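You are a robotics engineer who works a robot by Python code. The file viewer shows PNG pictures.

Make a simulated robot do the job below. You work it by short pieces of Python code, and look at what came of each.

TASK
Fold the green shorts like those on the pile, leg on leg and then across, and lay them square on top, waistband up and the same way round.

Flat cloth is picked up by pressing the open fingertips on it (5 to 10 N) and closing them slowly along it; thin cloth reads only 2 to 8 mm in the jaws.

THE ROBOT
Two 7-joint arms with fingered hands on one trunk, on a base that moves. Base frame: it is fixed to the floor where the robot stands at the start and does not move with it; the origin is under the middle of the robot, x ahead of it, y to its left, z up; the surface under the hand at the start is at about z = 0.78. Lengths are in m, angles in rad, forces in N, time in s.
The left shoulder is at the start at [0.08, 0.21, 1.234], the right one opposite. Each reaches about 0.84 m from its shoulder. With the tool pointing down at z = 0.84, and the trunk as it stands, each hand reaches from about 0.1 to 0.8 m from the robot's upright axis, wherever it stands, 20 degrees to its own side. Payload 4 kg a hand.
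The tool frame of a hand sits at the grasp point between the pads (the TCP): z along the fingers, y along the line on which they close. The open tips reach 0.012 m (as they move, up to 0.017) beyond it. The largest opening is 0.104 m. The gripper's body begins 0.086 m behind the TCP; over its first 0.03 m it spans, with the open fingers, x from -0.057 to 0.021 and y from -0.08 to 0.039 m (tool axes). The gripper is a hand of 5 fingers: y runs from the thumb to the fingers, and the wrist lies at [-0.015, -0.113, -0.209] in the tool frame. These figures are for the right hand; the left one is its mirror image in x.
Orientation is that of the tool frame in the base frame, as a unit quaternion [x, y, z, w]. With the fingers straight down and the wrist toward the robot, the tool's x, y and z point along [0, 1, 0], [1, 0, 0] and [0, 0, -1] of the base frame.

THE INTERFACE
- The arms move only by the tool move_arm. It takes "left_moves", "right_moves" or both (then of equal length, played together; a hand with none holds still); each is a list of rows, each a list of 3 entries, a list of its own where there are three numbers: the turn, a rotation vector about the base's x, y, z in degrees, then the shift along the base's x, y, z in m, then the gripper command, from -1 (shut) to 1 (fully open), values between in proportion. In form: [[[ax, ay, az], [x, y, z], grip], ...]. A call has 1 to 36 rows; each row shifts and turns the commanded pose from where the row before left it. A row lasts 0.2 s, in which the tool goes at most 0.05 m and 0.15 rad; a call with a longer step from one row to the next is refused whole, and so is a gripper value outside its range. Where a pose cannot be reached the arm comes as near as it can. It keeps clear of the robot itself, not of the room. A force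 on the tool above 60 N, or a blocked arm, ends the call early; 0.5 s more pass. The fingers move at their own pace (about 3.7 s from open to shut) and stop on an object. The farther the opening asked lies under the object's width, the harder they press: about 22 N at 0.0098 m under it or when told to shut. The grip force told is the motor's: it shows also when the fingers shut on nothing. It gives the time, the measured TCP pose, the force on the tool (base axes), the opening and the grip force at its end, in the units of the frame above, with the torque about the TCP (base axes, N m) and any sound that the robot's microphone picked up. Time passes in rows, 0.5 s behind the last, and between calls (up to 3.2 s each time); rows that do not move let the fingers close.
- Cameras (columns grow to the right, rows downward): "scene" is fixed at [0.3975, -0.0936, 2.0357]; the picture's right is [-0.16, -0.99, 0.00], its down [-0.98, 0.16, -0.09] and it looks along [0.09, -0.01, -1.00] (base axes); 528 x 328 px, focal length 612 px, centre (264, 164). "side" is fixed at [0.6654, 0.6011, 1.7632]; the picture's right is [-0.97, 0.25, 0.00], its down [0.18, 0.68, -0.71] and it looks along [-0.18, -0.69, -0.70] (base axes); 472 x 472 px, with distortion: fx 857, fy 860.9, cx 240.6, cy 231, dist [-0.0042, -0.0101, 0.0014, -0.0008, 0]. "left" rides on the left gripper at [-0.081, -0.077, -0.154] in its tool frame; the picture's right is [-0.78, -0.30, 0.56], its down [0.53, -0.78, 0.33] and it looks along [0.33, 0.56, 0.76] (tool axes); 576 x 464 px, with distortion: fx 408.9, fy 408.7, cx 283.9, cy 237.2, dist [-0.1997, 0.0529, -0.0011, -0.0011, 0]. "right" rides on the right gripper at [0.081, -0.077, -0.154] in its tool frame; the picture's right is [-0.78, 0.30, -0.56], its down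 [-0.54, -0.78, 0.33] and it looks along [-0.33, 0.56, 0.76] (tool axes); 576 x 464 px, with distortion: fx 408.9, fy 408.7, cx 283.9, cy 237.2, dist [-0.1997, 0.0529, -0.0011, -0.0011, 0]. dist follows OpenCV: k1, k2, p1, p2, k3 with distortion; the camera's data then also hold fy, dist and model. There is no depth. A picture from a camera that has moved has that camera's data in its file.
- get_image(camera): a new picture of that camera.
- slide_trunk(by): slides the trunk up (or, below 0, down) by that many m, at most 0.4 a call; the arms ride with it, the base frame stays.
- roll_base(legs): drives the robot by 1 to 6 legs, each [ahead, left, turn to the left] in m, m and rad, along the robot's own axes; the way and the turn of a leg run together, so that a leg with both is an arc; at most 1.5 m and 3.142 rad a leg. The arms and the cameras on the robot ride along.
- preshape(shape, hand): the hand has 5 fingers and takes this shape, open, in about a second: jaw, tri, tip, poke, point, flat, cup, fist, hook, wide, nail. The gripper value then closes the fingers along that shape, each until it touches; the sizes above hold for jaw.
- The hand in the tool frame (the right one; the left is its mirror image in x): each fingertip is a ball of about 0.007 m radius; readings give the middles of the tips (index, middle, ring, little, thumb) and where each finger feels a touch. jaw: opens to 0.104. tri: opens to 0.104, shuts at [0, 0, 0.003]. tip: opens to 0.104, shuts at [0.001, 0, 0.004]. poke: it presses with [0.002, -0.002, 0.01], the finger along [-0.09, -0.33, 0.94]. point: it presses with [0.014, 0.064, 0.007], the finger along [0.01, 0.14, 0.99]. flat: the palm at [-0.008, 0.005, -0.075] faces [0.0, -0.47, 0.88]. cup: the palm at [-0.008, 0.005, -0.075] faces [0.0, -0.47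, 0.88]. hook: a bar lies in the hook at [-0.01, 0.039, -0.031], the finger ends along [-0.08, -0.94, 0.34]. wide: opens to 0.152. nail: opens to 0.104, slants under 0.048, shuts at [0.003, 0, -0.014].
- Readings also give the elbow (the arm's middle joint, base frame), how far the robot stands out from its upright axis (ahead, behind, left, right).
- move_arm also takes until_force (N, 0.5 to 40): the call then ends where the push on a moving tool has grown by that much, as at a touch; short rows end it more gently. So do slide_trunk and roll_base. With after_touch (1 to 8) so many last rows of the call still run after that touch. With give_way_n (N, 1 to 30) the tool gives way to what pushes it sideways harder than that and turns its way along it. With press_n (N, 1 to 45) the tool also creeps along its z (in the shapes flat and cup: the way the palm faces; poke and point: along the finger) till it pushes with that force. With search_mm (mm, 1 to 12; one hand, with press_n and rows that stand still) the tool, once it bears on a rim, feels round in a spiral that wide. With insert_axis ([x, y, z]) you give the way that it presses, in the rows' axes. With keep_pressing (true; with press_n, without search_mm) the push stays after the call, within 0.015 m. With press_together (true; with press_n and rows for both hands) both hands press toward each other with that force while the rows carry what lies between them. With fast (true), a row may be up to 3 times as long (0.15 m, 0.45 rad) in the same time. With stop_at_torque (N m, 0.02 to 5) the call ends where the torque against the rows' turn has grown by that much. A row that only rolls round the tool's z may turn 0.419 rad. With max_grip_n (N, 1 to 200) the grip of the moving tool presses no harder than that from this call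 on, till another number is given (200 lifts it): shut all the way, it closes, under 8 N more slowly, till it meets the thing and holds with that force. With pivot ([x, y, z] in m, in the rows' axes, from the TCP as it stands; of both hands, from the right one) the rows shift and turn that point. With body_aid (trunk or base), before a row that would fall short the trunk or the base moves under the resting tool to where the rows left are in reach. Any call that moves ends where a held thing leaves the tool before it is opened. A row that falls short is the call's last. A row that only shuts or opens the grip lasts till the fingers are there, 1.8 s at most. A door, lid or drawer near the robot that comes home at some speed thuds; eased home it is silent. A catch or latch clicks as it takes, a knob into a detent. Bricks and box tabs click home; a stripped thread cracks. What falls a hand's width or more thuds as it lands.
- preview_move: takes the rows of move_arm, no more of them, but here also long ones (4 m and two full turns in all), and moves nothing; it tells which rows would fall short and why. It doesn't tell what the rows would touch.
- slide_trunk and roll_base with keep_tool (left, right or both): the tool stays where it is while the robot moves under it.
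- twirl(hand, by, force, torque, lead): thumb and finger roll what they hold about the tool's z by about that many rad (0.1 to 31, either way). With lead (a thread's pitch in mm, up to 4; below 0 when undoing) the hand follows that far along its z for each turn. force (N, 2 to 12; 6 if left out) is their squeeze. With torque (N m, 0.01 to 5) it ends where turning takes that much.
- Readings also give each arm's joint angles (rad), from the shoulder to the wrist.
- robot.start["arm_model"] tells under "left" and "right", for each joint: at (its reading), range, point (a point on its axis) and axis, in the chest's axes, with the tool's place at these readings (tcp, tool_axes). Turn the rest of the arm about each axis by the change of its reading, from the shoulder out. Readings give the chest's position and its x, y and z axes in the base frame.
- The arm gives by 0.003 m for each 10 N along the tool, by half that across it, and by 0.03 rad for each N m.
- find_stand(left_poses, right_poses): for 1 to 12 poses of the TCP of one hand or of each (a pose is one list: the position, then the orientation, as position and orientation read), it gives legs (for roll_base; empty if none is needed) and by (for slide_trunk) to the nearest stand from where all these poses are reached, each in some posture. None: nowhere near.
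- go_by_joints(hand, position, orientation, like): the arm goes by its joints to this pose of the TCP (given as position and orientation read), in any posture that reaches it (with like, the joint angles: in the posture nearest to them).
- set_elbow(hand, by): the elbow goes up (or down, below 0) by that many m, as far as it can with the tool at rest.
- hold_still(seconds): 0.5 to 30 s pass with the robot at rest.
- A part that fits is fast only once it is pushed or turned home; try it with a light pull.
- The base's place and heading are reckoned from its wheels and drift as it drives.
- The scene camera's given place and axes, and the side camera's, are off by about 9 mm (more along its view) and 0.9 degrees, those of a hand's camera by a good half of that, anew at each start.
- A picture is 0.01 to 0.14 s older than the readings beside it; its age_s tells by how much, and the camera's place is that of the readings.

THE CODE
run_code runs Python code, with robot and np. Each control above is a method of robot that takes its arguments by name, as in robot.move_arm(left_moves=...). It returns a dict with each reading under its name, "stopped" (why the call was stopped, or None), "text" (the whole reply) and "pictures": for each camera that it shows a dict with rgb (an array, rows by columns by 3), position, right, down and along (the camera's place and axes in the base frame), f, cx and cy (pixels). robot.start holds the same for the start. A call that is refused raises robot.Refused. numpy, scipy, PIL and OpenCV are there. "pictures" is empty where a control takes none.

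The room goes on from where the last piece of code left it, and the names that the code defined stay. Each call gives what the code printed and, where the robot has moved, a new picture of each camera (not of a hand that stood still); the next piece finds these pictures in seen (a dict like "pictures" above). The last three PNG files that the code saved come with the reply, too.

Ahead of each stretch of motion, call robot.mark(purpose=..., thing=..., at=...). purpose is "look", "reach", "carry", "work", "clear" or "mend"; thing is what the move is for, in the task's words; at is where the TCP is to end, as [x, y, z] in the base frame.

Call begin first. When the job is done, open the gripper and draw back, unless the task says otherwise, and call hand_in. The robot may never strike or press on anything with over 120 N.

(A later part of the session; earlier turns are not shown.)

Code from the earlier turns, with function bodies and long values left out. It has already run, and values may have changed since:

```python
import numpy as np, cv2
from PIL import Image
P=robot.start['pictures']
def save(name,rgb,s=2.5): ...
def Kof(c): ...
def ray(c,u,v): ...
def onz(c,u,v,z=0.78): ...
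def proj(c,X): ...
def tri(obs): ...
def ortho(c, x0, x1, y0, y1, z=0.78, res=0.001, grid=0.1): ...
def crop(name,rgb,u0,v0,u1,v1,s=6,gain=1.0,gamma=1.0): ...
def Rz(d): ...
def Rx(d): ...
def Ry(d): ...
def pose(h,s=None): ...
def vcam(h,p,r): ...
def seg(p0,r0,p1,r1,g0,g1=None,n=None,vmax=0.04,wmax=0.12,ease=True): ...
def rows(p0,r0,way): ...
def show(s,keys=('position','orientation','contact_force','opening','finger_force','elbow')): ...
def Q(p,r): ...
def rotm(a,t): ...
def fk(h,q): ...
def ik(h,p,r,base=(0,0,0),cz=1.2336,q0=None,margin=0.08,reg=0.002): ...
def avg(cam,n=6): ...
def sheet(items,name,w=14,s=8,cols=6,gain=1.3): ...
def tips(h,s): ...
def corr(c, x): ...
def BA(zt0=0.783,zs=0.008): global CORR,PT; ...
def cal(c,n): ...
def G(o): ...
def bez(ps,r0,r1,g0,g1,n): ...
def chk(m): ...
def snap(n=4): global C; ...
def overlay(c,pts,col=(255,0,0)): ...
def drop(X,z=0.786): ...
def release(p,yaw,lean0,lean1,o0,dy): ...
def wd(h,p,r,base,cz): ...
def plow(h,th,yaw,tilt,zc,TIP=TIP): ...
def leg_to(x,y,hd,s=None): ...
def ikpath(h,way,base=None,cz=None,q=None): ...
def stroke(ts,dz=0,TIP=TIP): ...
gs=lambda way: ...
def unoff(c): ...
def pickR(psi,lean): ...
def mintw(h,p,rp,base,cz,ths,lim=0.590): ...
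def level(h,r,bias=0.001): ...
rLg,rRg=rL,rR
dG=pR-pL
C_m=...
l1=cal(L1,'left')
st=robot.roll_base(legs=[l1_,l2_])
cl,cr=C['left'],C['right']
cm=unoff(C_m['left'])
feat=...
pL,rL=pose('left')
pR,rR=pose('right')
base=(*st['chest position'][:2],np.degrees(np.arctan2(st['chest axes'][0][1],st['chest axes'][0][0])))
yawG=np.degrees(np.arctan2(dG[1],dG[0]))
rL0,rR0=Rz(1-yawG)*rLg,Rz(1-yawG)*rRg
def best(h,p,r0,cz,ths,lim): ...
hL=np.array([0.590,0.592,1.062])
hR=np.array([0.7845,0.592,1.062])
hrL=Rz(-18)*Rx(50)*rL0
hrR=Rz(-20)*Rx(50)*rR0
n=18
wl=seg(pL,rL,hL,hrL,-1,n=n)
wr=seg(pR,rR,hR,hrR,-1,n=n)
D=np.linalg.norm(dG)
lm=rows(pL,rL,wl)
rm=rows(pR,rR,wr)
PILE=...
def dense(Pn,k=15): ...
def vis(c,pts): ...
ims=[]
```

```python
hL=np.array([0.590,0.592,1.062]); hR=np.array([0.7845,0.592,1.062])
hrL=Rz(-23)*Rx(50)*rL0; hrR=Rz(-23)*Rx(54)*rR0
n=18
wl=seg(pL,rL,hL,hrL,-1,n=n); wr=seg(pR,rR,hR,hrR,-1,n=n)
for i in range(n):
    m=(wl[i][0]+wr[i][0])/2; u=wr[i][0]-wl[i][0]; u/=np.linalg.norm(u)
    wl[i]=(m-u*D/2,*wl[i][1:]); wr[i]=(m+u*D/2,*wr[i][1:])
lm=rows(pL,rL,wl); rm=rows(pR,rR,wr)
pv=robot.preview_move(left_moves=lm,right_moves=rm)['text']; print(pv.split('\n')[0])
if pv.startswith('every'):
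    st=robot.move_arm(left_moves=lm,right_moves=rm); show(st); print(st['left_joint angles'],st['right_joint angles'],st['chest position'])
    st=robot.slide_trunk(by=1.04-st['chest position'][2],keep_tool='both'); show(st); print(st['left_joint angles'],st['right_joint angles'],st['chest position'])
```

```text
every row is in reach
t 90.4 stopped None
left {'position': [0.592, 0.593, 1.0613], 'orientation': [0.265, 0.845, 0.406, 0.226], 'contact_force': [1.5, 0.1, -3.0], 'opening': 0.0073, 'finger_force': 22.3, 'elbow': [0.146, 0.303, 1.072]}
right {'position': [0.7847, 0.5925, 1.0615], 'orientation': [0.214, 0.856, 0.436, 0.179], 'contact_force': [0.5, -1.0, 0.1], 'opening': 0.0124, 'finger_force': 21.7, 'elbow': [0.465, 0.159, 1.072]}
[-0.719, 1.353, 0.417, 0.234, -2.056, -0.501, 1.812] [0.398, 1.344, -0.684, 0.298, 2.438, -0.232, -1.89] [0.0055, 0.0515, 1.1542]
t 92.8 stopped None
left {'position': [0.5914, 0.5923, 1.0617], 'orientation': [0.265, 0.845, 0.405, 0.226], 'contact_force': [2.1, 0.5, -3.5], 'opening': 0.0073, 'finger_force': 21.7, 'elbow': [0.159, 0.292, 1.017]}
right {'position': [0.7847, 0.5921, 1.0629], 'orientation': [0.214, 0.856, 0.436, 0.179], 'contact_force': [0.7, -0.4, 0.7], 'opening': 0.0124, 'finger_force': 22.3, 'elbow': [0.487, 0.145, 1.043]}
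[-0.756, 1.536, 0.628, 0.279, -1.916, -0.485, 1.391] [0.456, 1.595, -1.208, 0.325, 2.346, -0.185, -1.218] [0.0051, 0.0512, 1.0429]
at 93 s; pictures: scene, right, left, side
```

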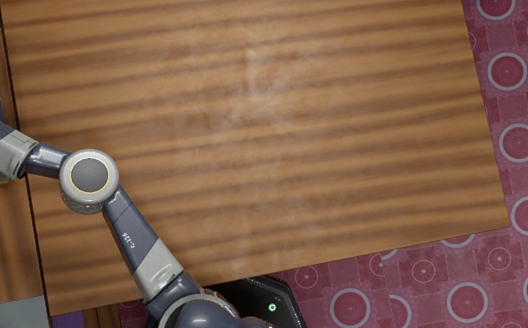

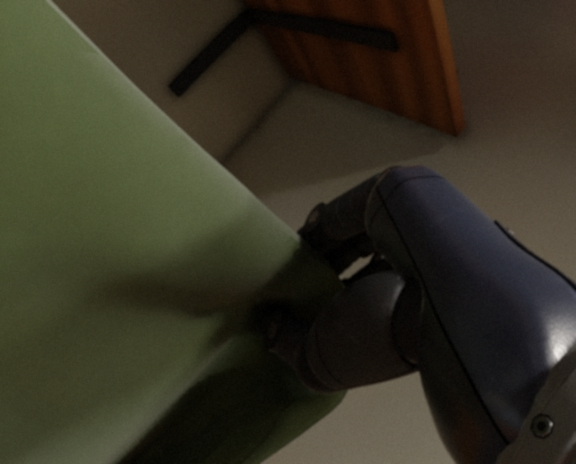

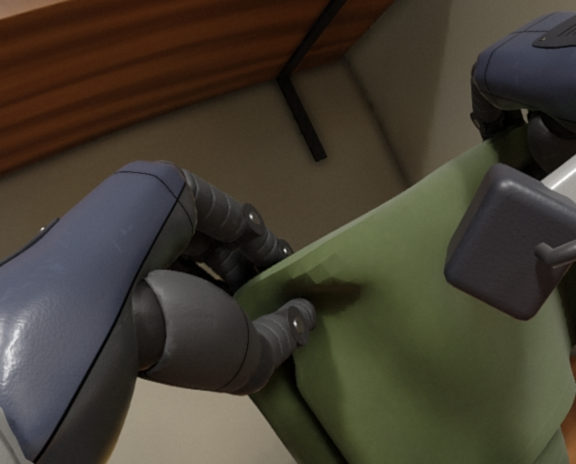

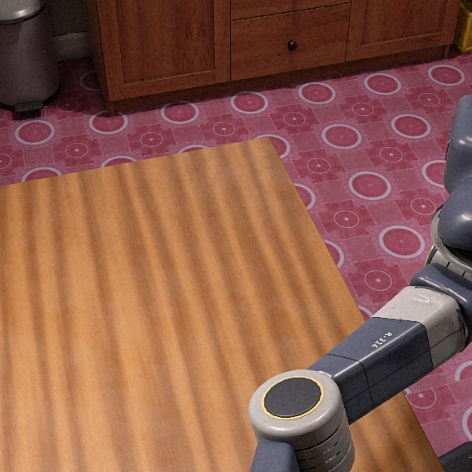

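```python
pL,rL=pose('left'); pR,rR=pose('right')
def layw(y,z,dx=0):
    f=np.clip((0.592-y)/(0.592-0.40),0,1); gq=np.clip((1.02-z)/(1.02-0.83),0,1)
    x=0.591+0.003*f+dx
    return (np.array([x,y,z]),Rz(-(23-3*gq))*Rx(50-12*gq)*rL0,-1),(np.array([x+0.194,y+0.003*f,z]),Rz(-(23-19*min(1,1.3*f)))*Rx(54-16*gq)*rR0,-1)
path=[(0.592,1.052),(0.592,1.038),(0.591,1.024),(0.588,1.010),(0.584,0.996),(0.579,0.983),(0.573,0.971),(0.563,0.961),(0.550,0.955),(0.535,0.951),(0.520,0.945),(0.506,0.934),(0.493,0.922),(0.482,0.911),(0.474,0.903)]
rest=[(0.464,0.893),(0.452,0.881),(0.440,0.869),(0.428,0.857),(0.417,0.846),(0.408,0.837),(0.402,0.831)]
W=[layw(*a) for a in path]; W2=[layw(*a) for a in rest]
lm=rows(pL,rL,[w[0] for w in W+W2]); rm=rows(pR,rR,[w[1] for w in W+W2]); print(chk(lm),chk(rm))
pv=robot.preview_move(left_moves=lm,right_moves=rm)['text']; print(pv)
ikpath('left',[w[0] for w in (W+W2)[::7]],base); ikpath('right',[w[1] for w in (W+W2)[::7]],base)
if pv.startswith('every'):
    st=robot.move_arm(left_moves=lm[:len(W)],right_moves=rm[:len(W)]); show(st); print(st['chest position'])
    snap(2); C_o=C
    Image.fromarray(np.hstack([np.clip(overlay(C[h],vis(C[h],dense(PILE))).astype(float)*1.8,0,255).astype(np.uint8) for h in ('left','right')])).save('a.png')
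```

```text
(np.float64(0.0178), np.float64(0.016)) (np.float64(0.0176), np.float64(0.035))
every row is in reach
left fingertips at the last pose, as now bent (base frame): [[0.605, 0.412, 0.841], [0.588, 0.419, 0.835], [0.572, 0.424, 0.832], [0.554, 0.426, 0.836], [0.595, 0.398, 0.831]]
right fingertips at the last pose, as now bent (base frame): [[0.784, 0.421, 0.837], [0.8, 0.417, 0.838], [0.816, 0.409, 0.84], [0.826, 0.399, 0.853], [0.787, 0.402, 0.827]]
left 0 [-0.74  1.52  0.6   0.25 -1.94 -0.49  1.46] 0.001 0.002 elb [0.158 0.297 1.012] wr [0.424 0.423 1.076]
left 1 [-0.81  1.36  0.56  0.31 -1.97 -0.54  1.59] 0.0 0.0 elb [0.153 0.277 0.965] wr [0.428 0.393 1.   ]
left 2 [-0.99  1.24  0.59  0.42 -1.95 -0.68  1.62] 0.0 0.0 elb [0.146 0.222 0.93 ] wr [0.434 0.304 0.955]
left 3 [-1.07  1.22  0.55  0.25 -1.99 -0.85  1.83] 0.0 0.0 elb [0.142 0.203 0.924] wr [0.44  0.234 0.9  ]
right 0 [ 0.43  1.56 -1.1   0.28  2.38 -0.21 -1.36] 0.0 0.0 elb [0.483 0.153 1.032] wr [0.671 0.384 1.076]
right 1 [ 0.54  1.41 -1.07  0.39  2.38 -0.29 -1.47] 0.0 0.0 elb [0.493 0.122 0.986] wr [0.687 0.351 1.006]
right 2 [ 0.77  1.31 -1.07  0.49  2.4  -0.64 -1.56] 0.0 0.0 elb [0.506 0.055 0.959] wr [0.733 0.253 0.967]
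right 3 [ 0.9   1.23 -1.12  0.5   2.37 -0.81 -1.64] 0.0 0.0 elb [0.502 0.016 0.936] wr [0.749 0.187 0.919]
t 97.6 stopped None
left {'position': [0.5907, 0.4743, 0.9036], 'orientation': [0.249, 0.874, 0.355, 0.218], 'contact_force': [1.2, 1.2, -1.7], 'opening': 0.0073, 'finger_force': 21.8, 'elbow': [0.142, 0.216, 0.92]}
right {'position': [0.7862, 0.4764, 0.9019], 'orientation': [0.093, 0.914, 0.379, 0.116], 'contact_force': [1.2, 0.4, 0.7], 'opening': 0.0124, 'finger_force': 21.8, 'elbow': [0.505, 0.051, 0.953]}
[0.005, 0.0503, 1.0398]
at 98 s; pictures: scene, right, left, side
```

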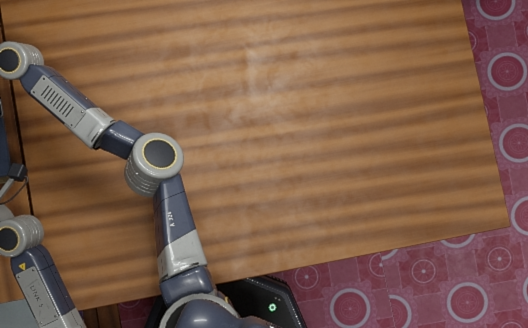

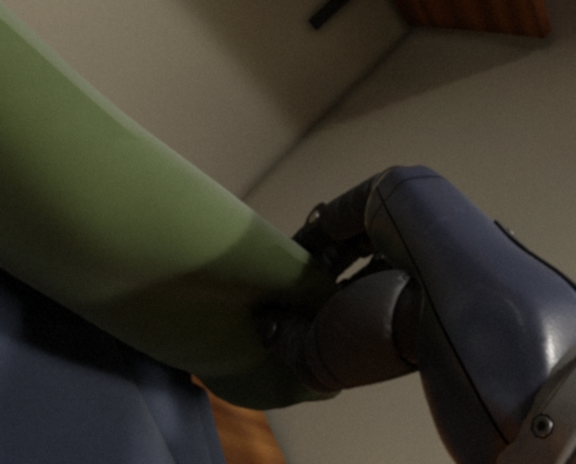

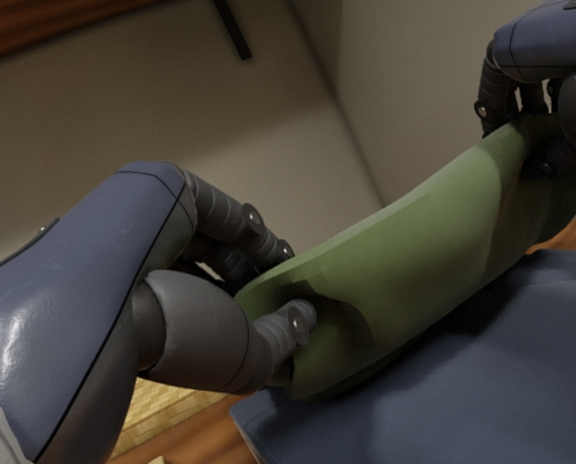

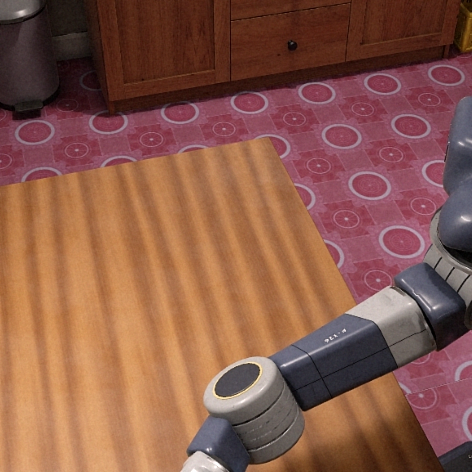

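```python
Image.fromarray(np.hstack([(255*np.clip(overlay(C[h],vis(C[h],dense(PILE))).astype(float)/255*2.2,0,1)**0.8).astype(np.uint8)[300:] for h in ('left','right')])).save('a.png')
crop('b.png',C['left']['rgb'],190,200,576,464,4,2.6,0.75)
crop('c.png',C['right']['rgb'],0,200,386,464,4,3.0,0.75)
c=C['left']; print(c['position'])
print('blue corner',onz(c,229,409,0.794),'green near edge',onz(c,290,398,0.81),onz(c,268,385,0.805),onz(c,292,398,0.83))
```

```text
[0.5473 0.3015 0.9675]
blue corner [0.5469 0.6466 0.794 ] green near edge [0.5896 0.5764 0.81  ] [0.5855 0.6242 0.805 ] [0.5852 0.5401 0.83  ]
at 98 s; pictures: b.png, c.png
```

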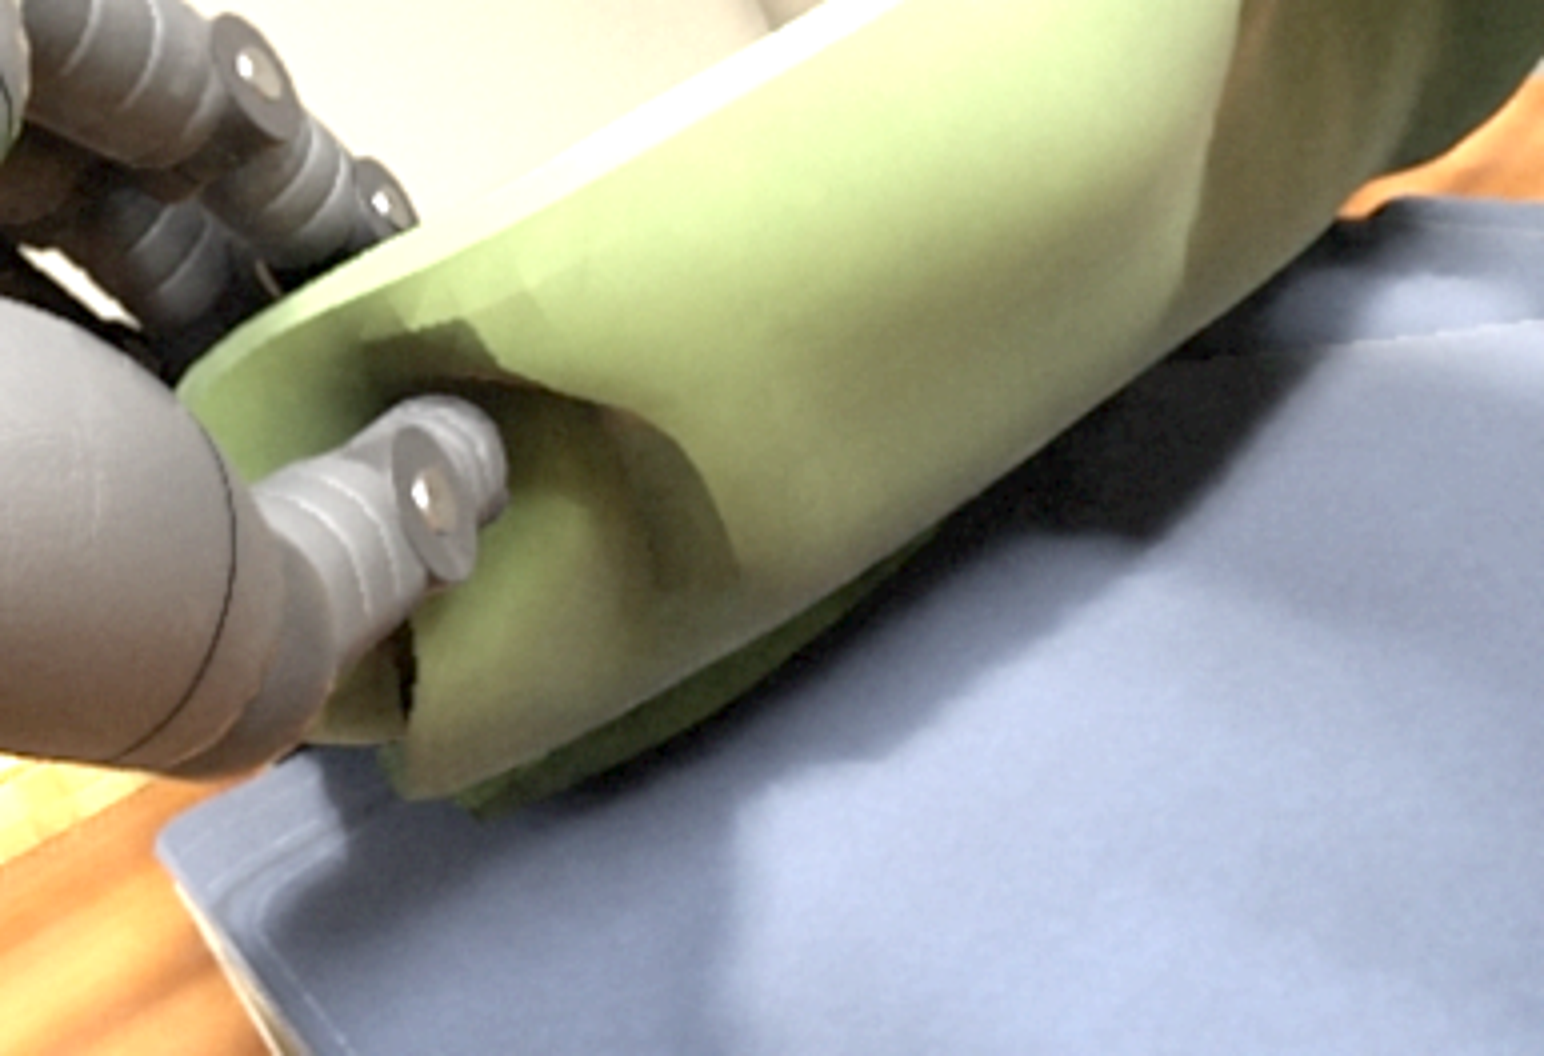

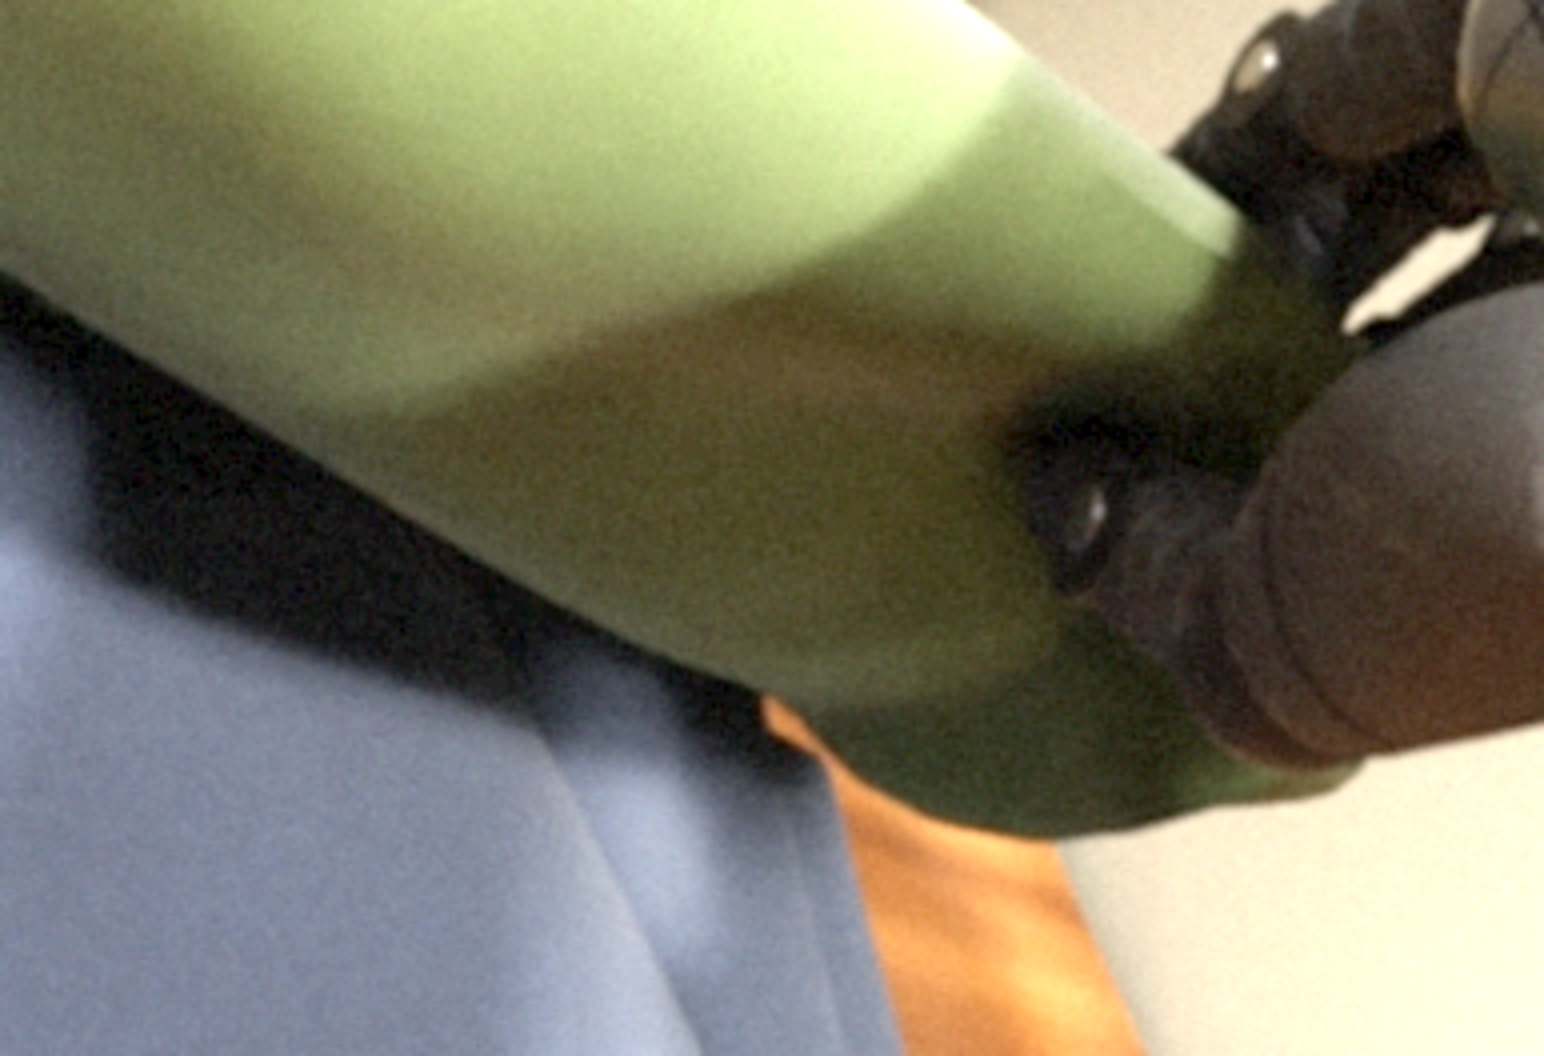

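```python
def gridov(c,z,xs,ys,u0,v0,u1,v1,s,gain=2.6,gam=0.75):
    a=np.asarray(c['rgb'])[v0:v1,u0:u1].astype(float)/255
    im=cv2.resize((np.clip(a*gain,0,1)**gam*255).astype(np.uint8),None,fx=s,fy=s,interpolation=cv2.INTER_CUBIC)
    def pl(X,col,lab):
        X=vis(c,X); uv=((proj(c,X)-[u0,v0]+0.5)*s).astype(np.int32); cv2.polylines(im,[uv],False,col,1)
        ok=[q for q in uv if 0<q[0]<im.shape[1]-40 and 15<q[1]<im.shape[0]]
        if ok: cv2.putText(im,lab,tuple(int(t) for t in ok[0]),0,0.55,col,1)
    for x in xs: pl(np.linspace([x,ys[0],z],[x,ys[-1],z],40),(255,60,60),'x%.2f'%x)
    for y in ys: pl(np.linspace([xs[0],y,z],[xs[-1],y,z],40),(255,255,0),'y%.2f'%y)
    return im
Image.fromarray(gridov(C['left'],0.80,np.arange(0.53,0.9,0.02),np.arange(0.45,0.68,0.03),190,230,576,464,4)).save('b.png')
Image.fromarray(gridov(C['right'],0.795,np.arange(0.66,0.94,0.02),np.arange(0.42,0.68,0.03),0,230,386,464,4,3.0)).save('c.png')
```

```text
at 98 s; pictures: b.png, c.png
```

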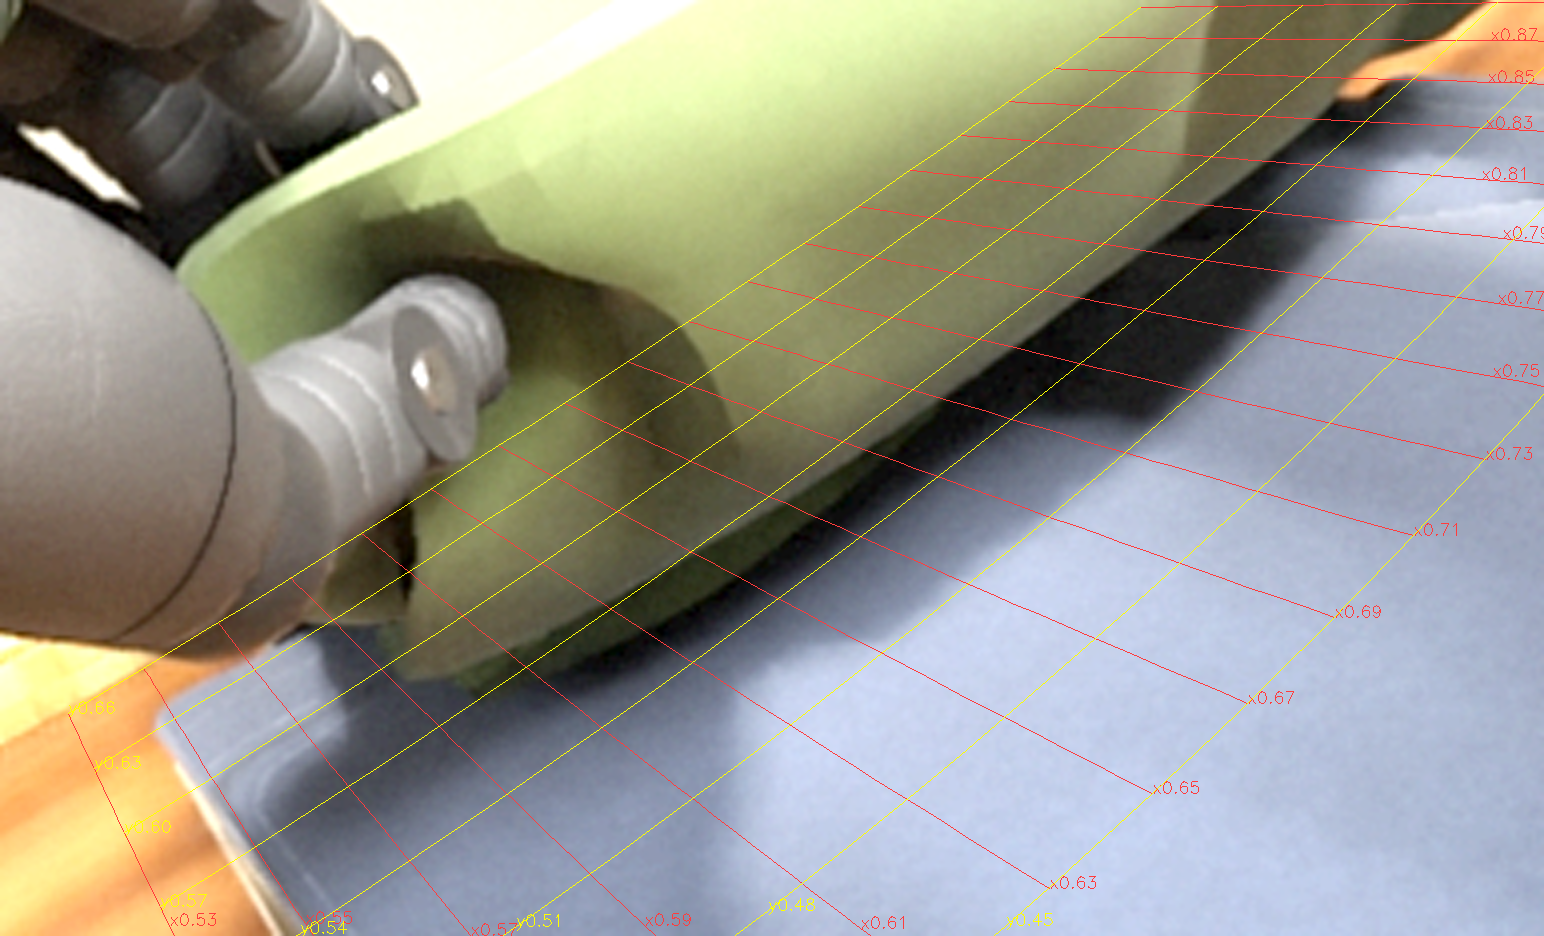

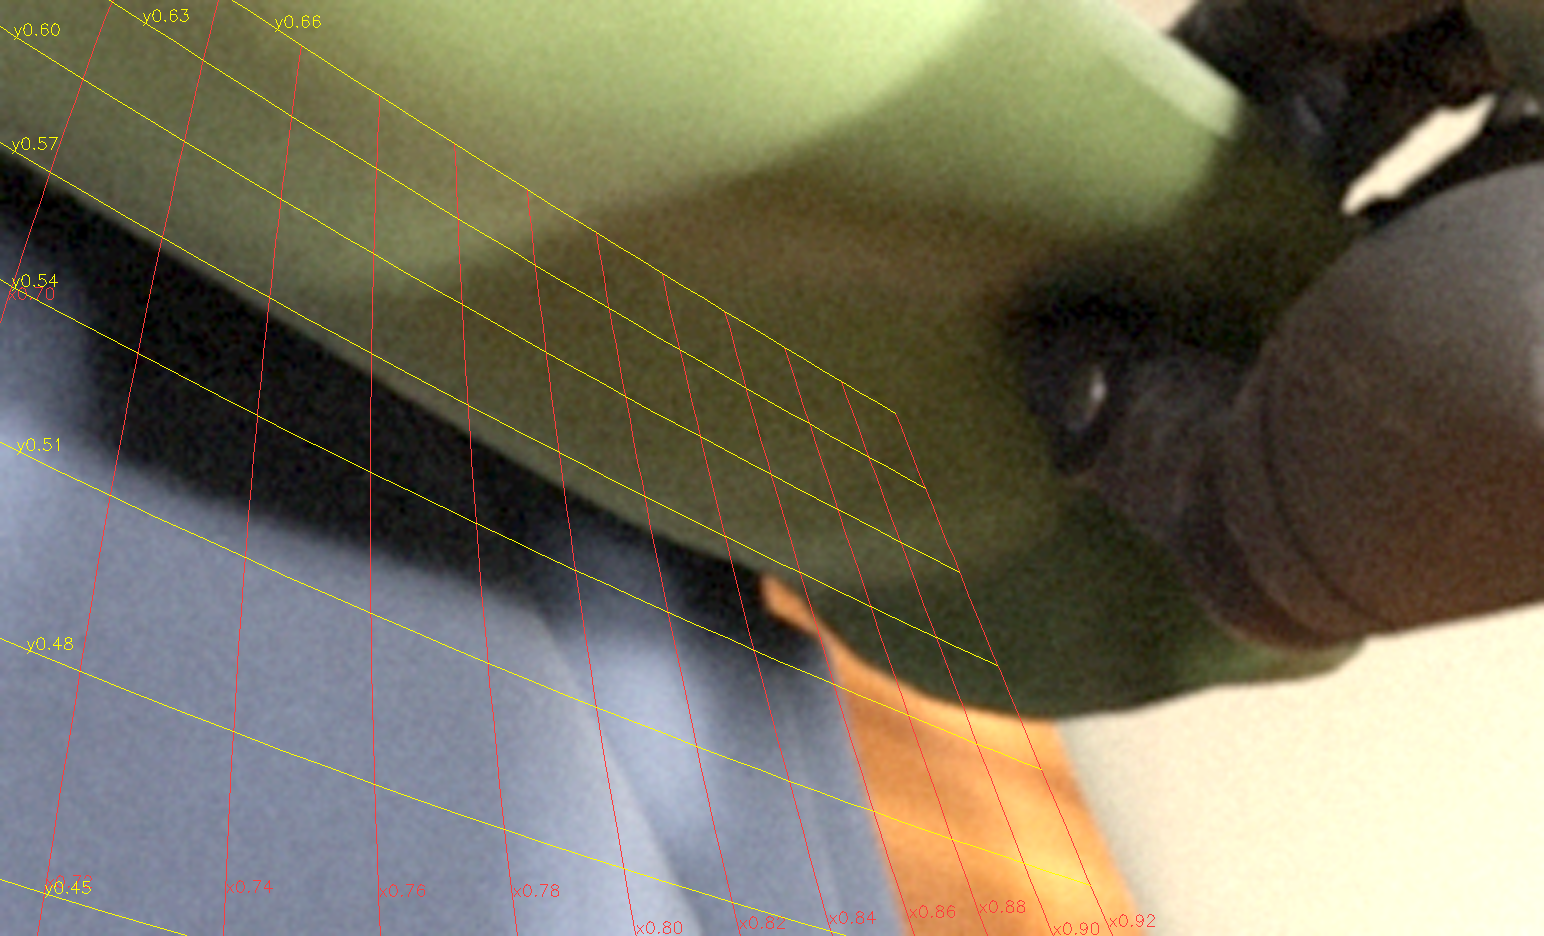

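```python
pL,rL=pose('left'); pR,rR=pose('right')
W2=[layw(y,z,dx) for (y,z),dx in zip(rest,np.linspace(-0.001,-0.006,len(rest)))]
lm=rows(pL,rL,[w[0] for w in W2]); rm=rows(pR,rR,[w[1] for w in W2])
st=robot.move_arm(left_moves=lm,right_moves=rm); show(st); print(st['chest position'])
snap(4); C_p=C
Image.fromarray(gridov(C['left'],0.815,np.arange(0.53,0.9,0.04),np.arange(0.34,0.68,0.04),150,100,576,464,3.5,2.0)).save('b.png')
Image.fromarray(gridov(C['right'],0.815,np.arange(0.54,0.94,0.04),np.arange(0.34,0.68,0.04),0,0,426,464,3,2.4)).save('c.png')
```

```text
t 99.6 stopped None
left {'position': [0.5883, 0.4022, 0.8322], 'orientation': [0.236, 0.894, 0.32, 0.205], 'contact_force': [-0.3, 2.3, -0.7], 'opening': 0.007, 'finger_force': 21.8, 'elbow': [0.134, 0.193, 0.907]}
right {'position': [0.7826, 0.4047, 0.8317], 'orientation': [0.057, 0.935, 0.335, 0.104], 'contact_force': [0.8, -1.1, 1.9], 'opening': 0.0122, 'finger_force': 22.1, 'elbow': [0.5, 0.005, 0.928]}
[0.0048, 0.0499, 1.0403]
at 100 s; pictures: scene, right, left, side, b.png, c.png
```

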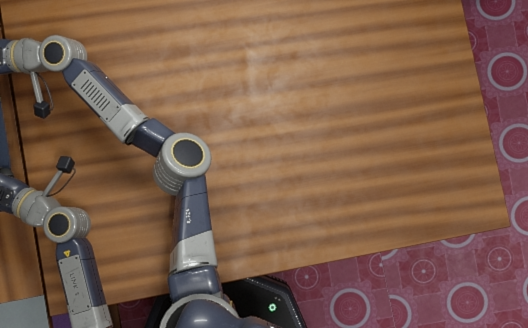

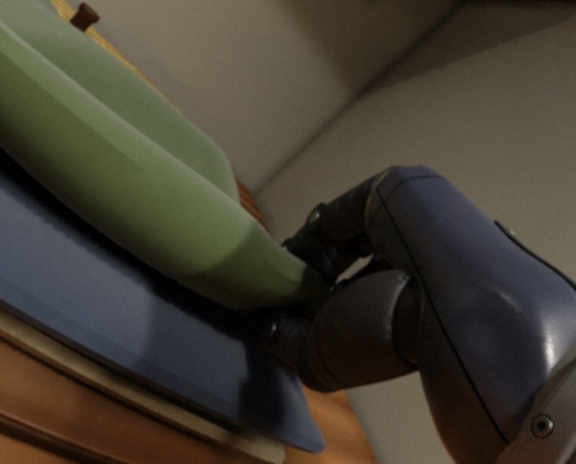

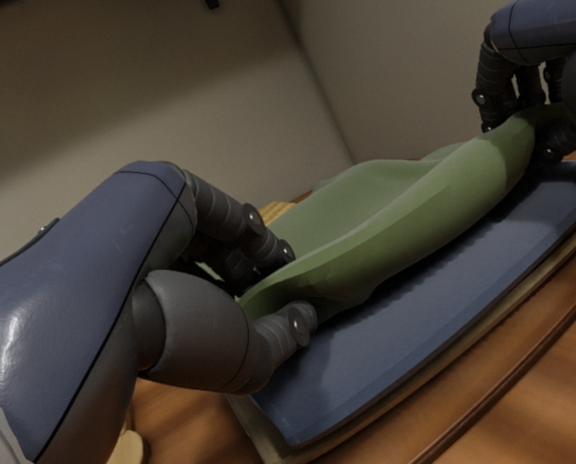

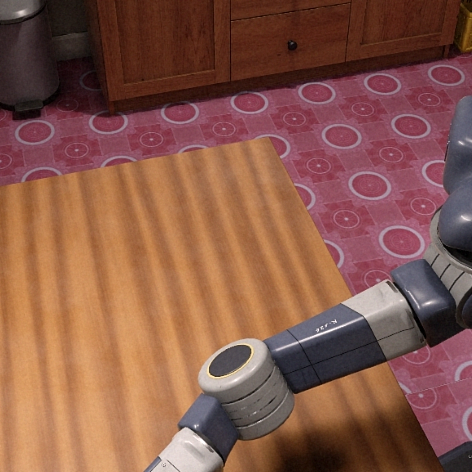

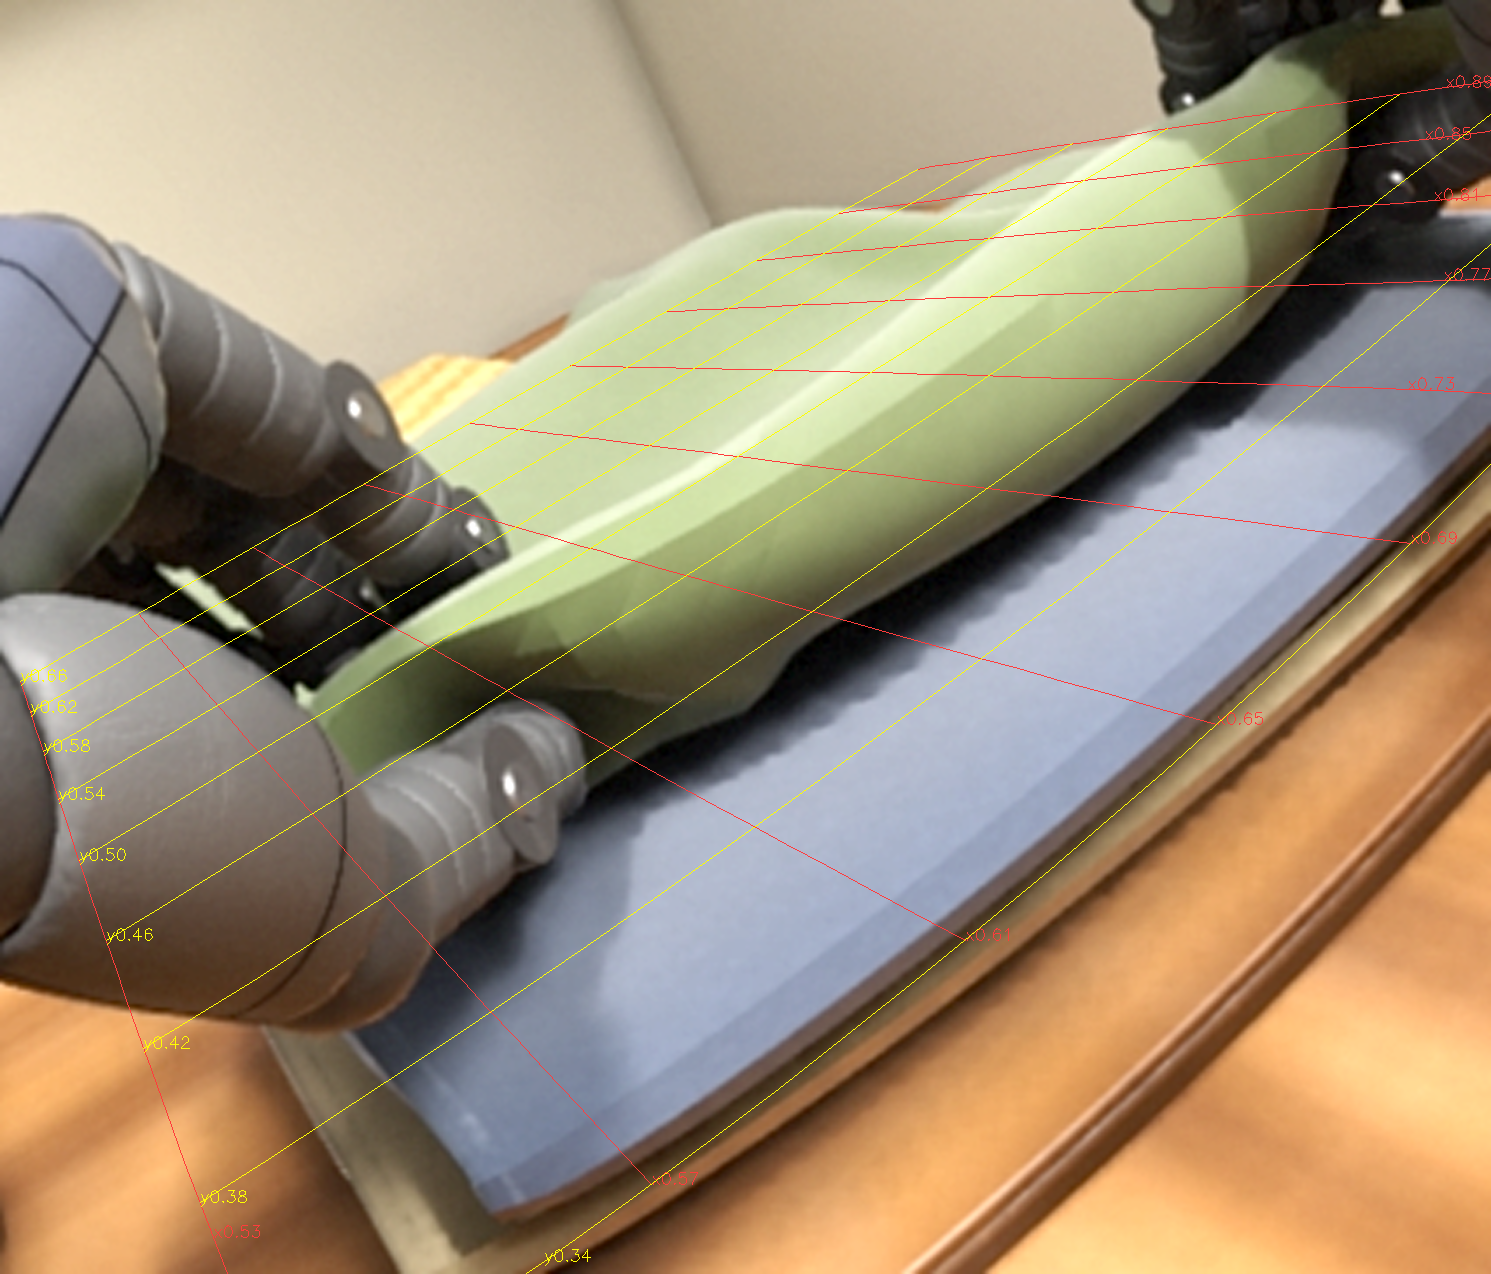

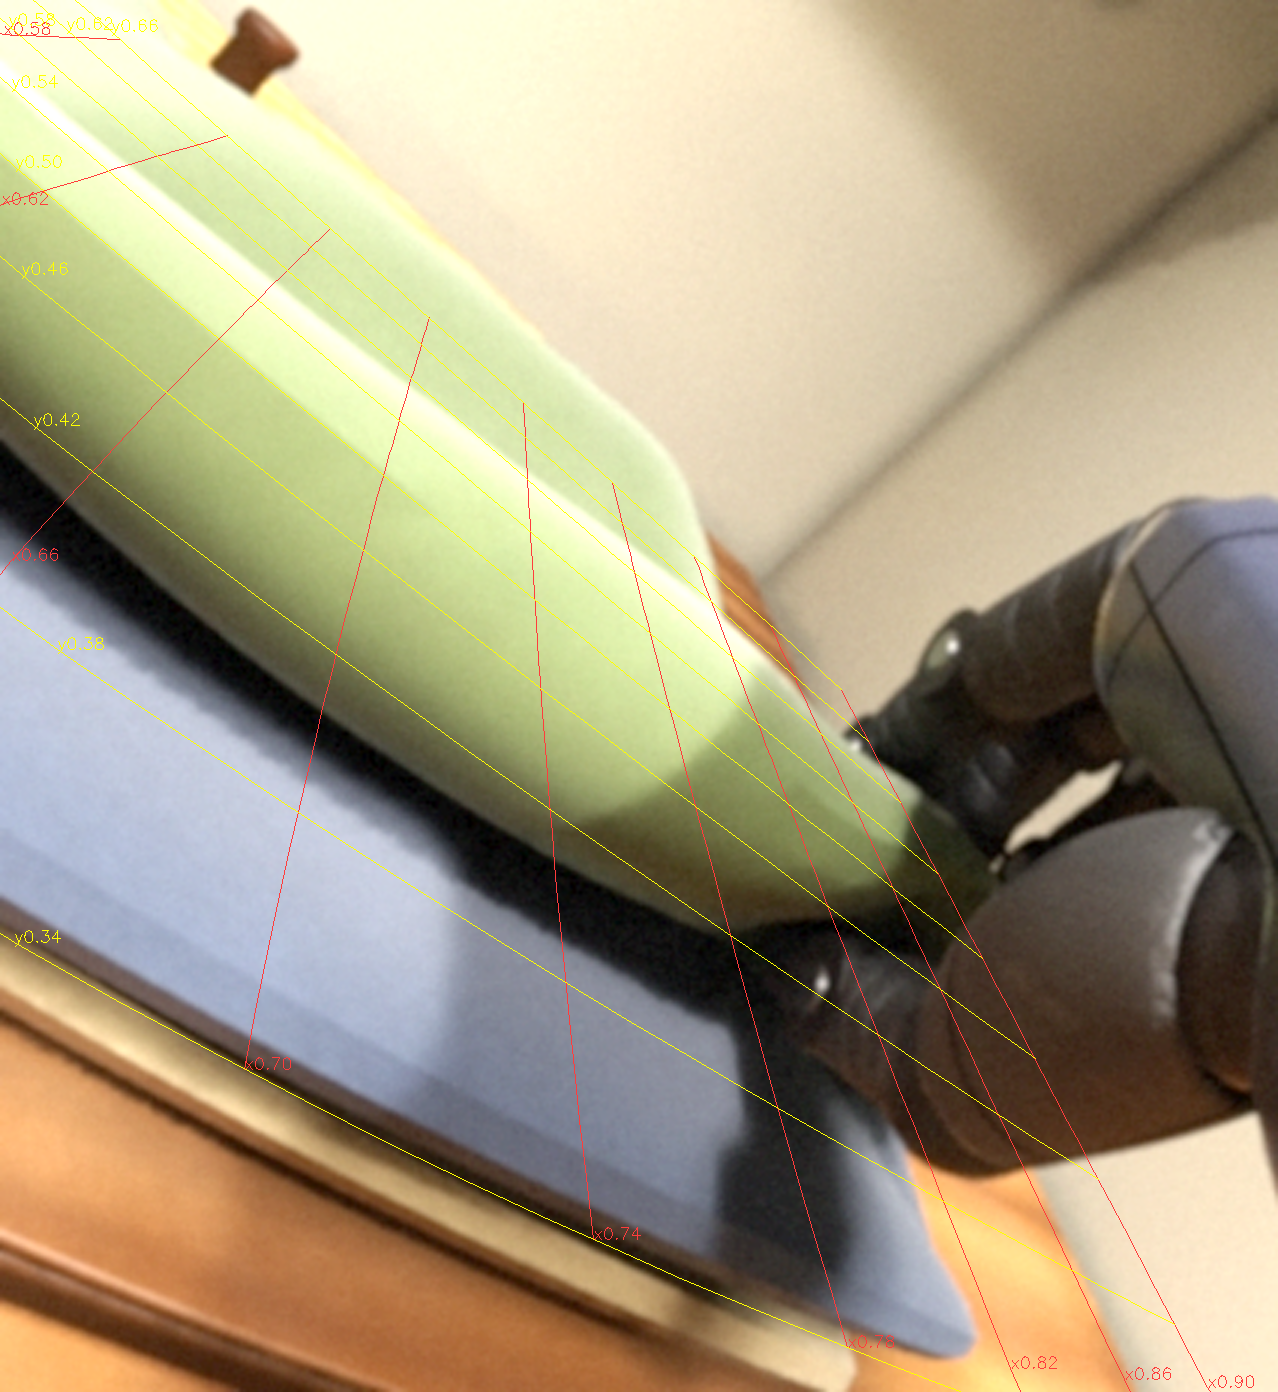

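```python
cl,cr=C['left'],C['right']; print(cl['position'],cr['position'])
crop('a.png',cl['rgb'],220,100,560,330,4.5,2.2,0.9)
crop('b.png',cr['rgb'],0,0,340,330,4,2.6,0.9)
for a in [(375,160),(360,165),(400,160),(315,184),(450,146),(300,203)]:
    r=ray(cl,*a); print('L',a,[(cl['position']+r*(y-cl['position'][1])/r[1]).round(3) for y in (0.48,0.52,0.56,0.62)])
for a in [(222,152),(235,185),(190,122),(120,62),(60,20)]:
    r=ray(cr,*a); print('R',a,[(cr['position']+r*(y-cr['position'][1])/r[1]).round(3) for y in (0.48,0.52,0.56,0.62)])
for z in (0.795,0.805):
    print(z,'blue near corner',onz(cl,294,447,z),'blue far corner',onz(cr,322,451,z),'edge',onz(cl,450,335,z),onz(cr,80,350,z))
print('fold apex',tri([(cl,430,180),(cr,110,135)]))
print('gap',onz(cl,420,464,0.78),onz(cl,576,290,0.78),onz(cr,5,420,0.78))
```

```text
[0.5521 0.234  0.9107] [0.6654 0.2599 0.8886]
L (375, 160) [array([0.713, 0.48 , 0.861]), array([0.739, 0.52 , 0.853]), array([0.765, 0.56 , 0.845]), array([0.804, 0.62 , 0.833])]
L (360, 165) [array([0.7  , 0.48 , 0.863]), array([0.724, 0.52 , 0.855]), array([0.748, 0.56 , 0.847]), array([0.784, 0.62 , 0.836])]
L (400, 160) [array([0.733, 0.48 , 0.852]), array([0.763, 0.52 , 0.842]), array([0.792, 0.56 , 0.833]), array([0.836, 0.62 , 0.818])]
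L (315, 184) [array([0.662, 0.48 , 0.866]), array([0.68 , 0.52 , 0.859]), array([0.698, 0.56 , 0.852]), array([0.725, 0.62 , 0.841])]
L (450, 146) [array([0.784, 0.48 , 0.841]), array([0.822, 0.52 , 0.83 ]), array([0.86 , 0.56 , 0.819]), array([0.916, 0.62 , 0.802])]
L (300, 203) [array([0.647, 0.48 , 0.86 ]), array([0.662, 0.52 , 0.852]), array([0.678, 0.56 , 0.844]), array([0.701, 0.62 , 0.831])]
R (222, 152) [array([0.733, 0.48 , 0.859]), array([0.745, 0.52 , 0.853]), array([0.757, 0.56 , 0.848]), array([0.775, 0.62 , 0.84 ])]
R (235, 185) [array([0.752, 0.48 , 0.85 ]), array([0.768, 0.52 , 0.843]), array([0.784, 0.56 , 0.836]), array([0.807, 0.62 , 0.825])]
R (190, 122) [array([0.708, 0.48 , 0.859]), array([0.716, 0.52 , 0.853]), array([0.724, 0.56 , 0.848]), array([0.735, 0.62 , 0.84 ])]
R (120, 62) [array([0.662, 0.48 , 0.857]), array([0.661, 0.52 , 0.851]), array([0.66 , 0.56 , 0.845]), array([0.659, 0.62 , 0.836])]
R (60, 20) [array([0.628, 0.48 , 0.852]), array([0.621, 0.52 , 0.845]), array([0.614, 0.56 , 0.839]), array([0.604, 0.62 , 0.829])]
0.795 blue near corner [0.5584 0.3723 0.795 ] blue far corner [0.8478 0.3712 0.795 ] edge [0.644  0.3686 0.795 ] [0.7087 0.3641 0.795 ]
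0.805 blue near corner [0.5579 0.3604 0.805 ] blue far corner [0.8284 0.3593 0.805 ] edge [0.6361 0.357  0.805 ] [0.7041 0.3529 0.805 ]
fold apex (array([0.6751, 0.3841, 0.8558]), [0.003125326546806266, 0.0031253265468061306])
gap [0.5926 0.3382 0.78  ] [0.7123 0.3476 0.78  ] [0.6966 0.3393 0.78  ]
at 100 s; pictures: a.png, b.png
```

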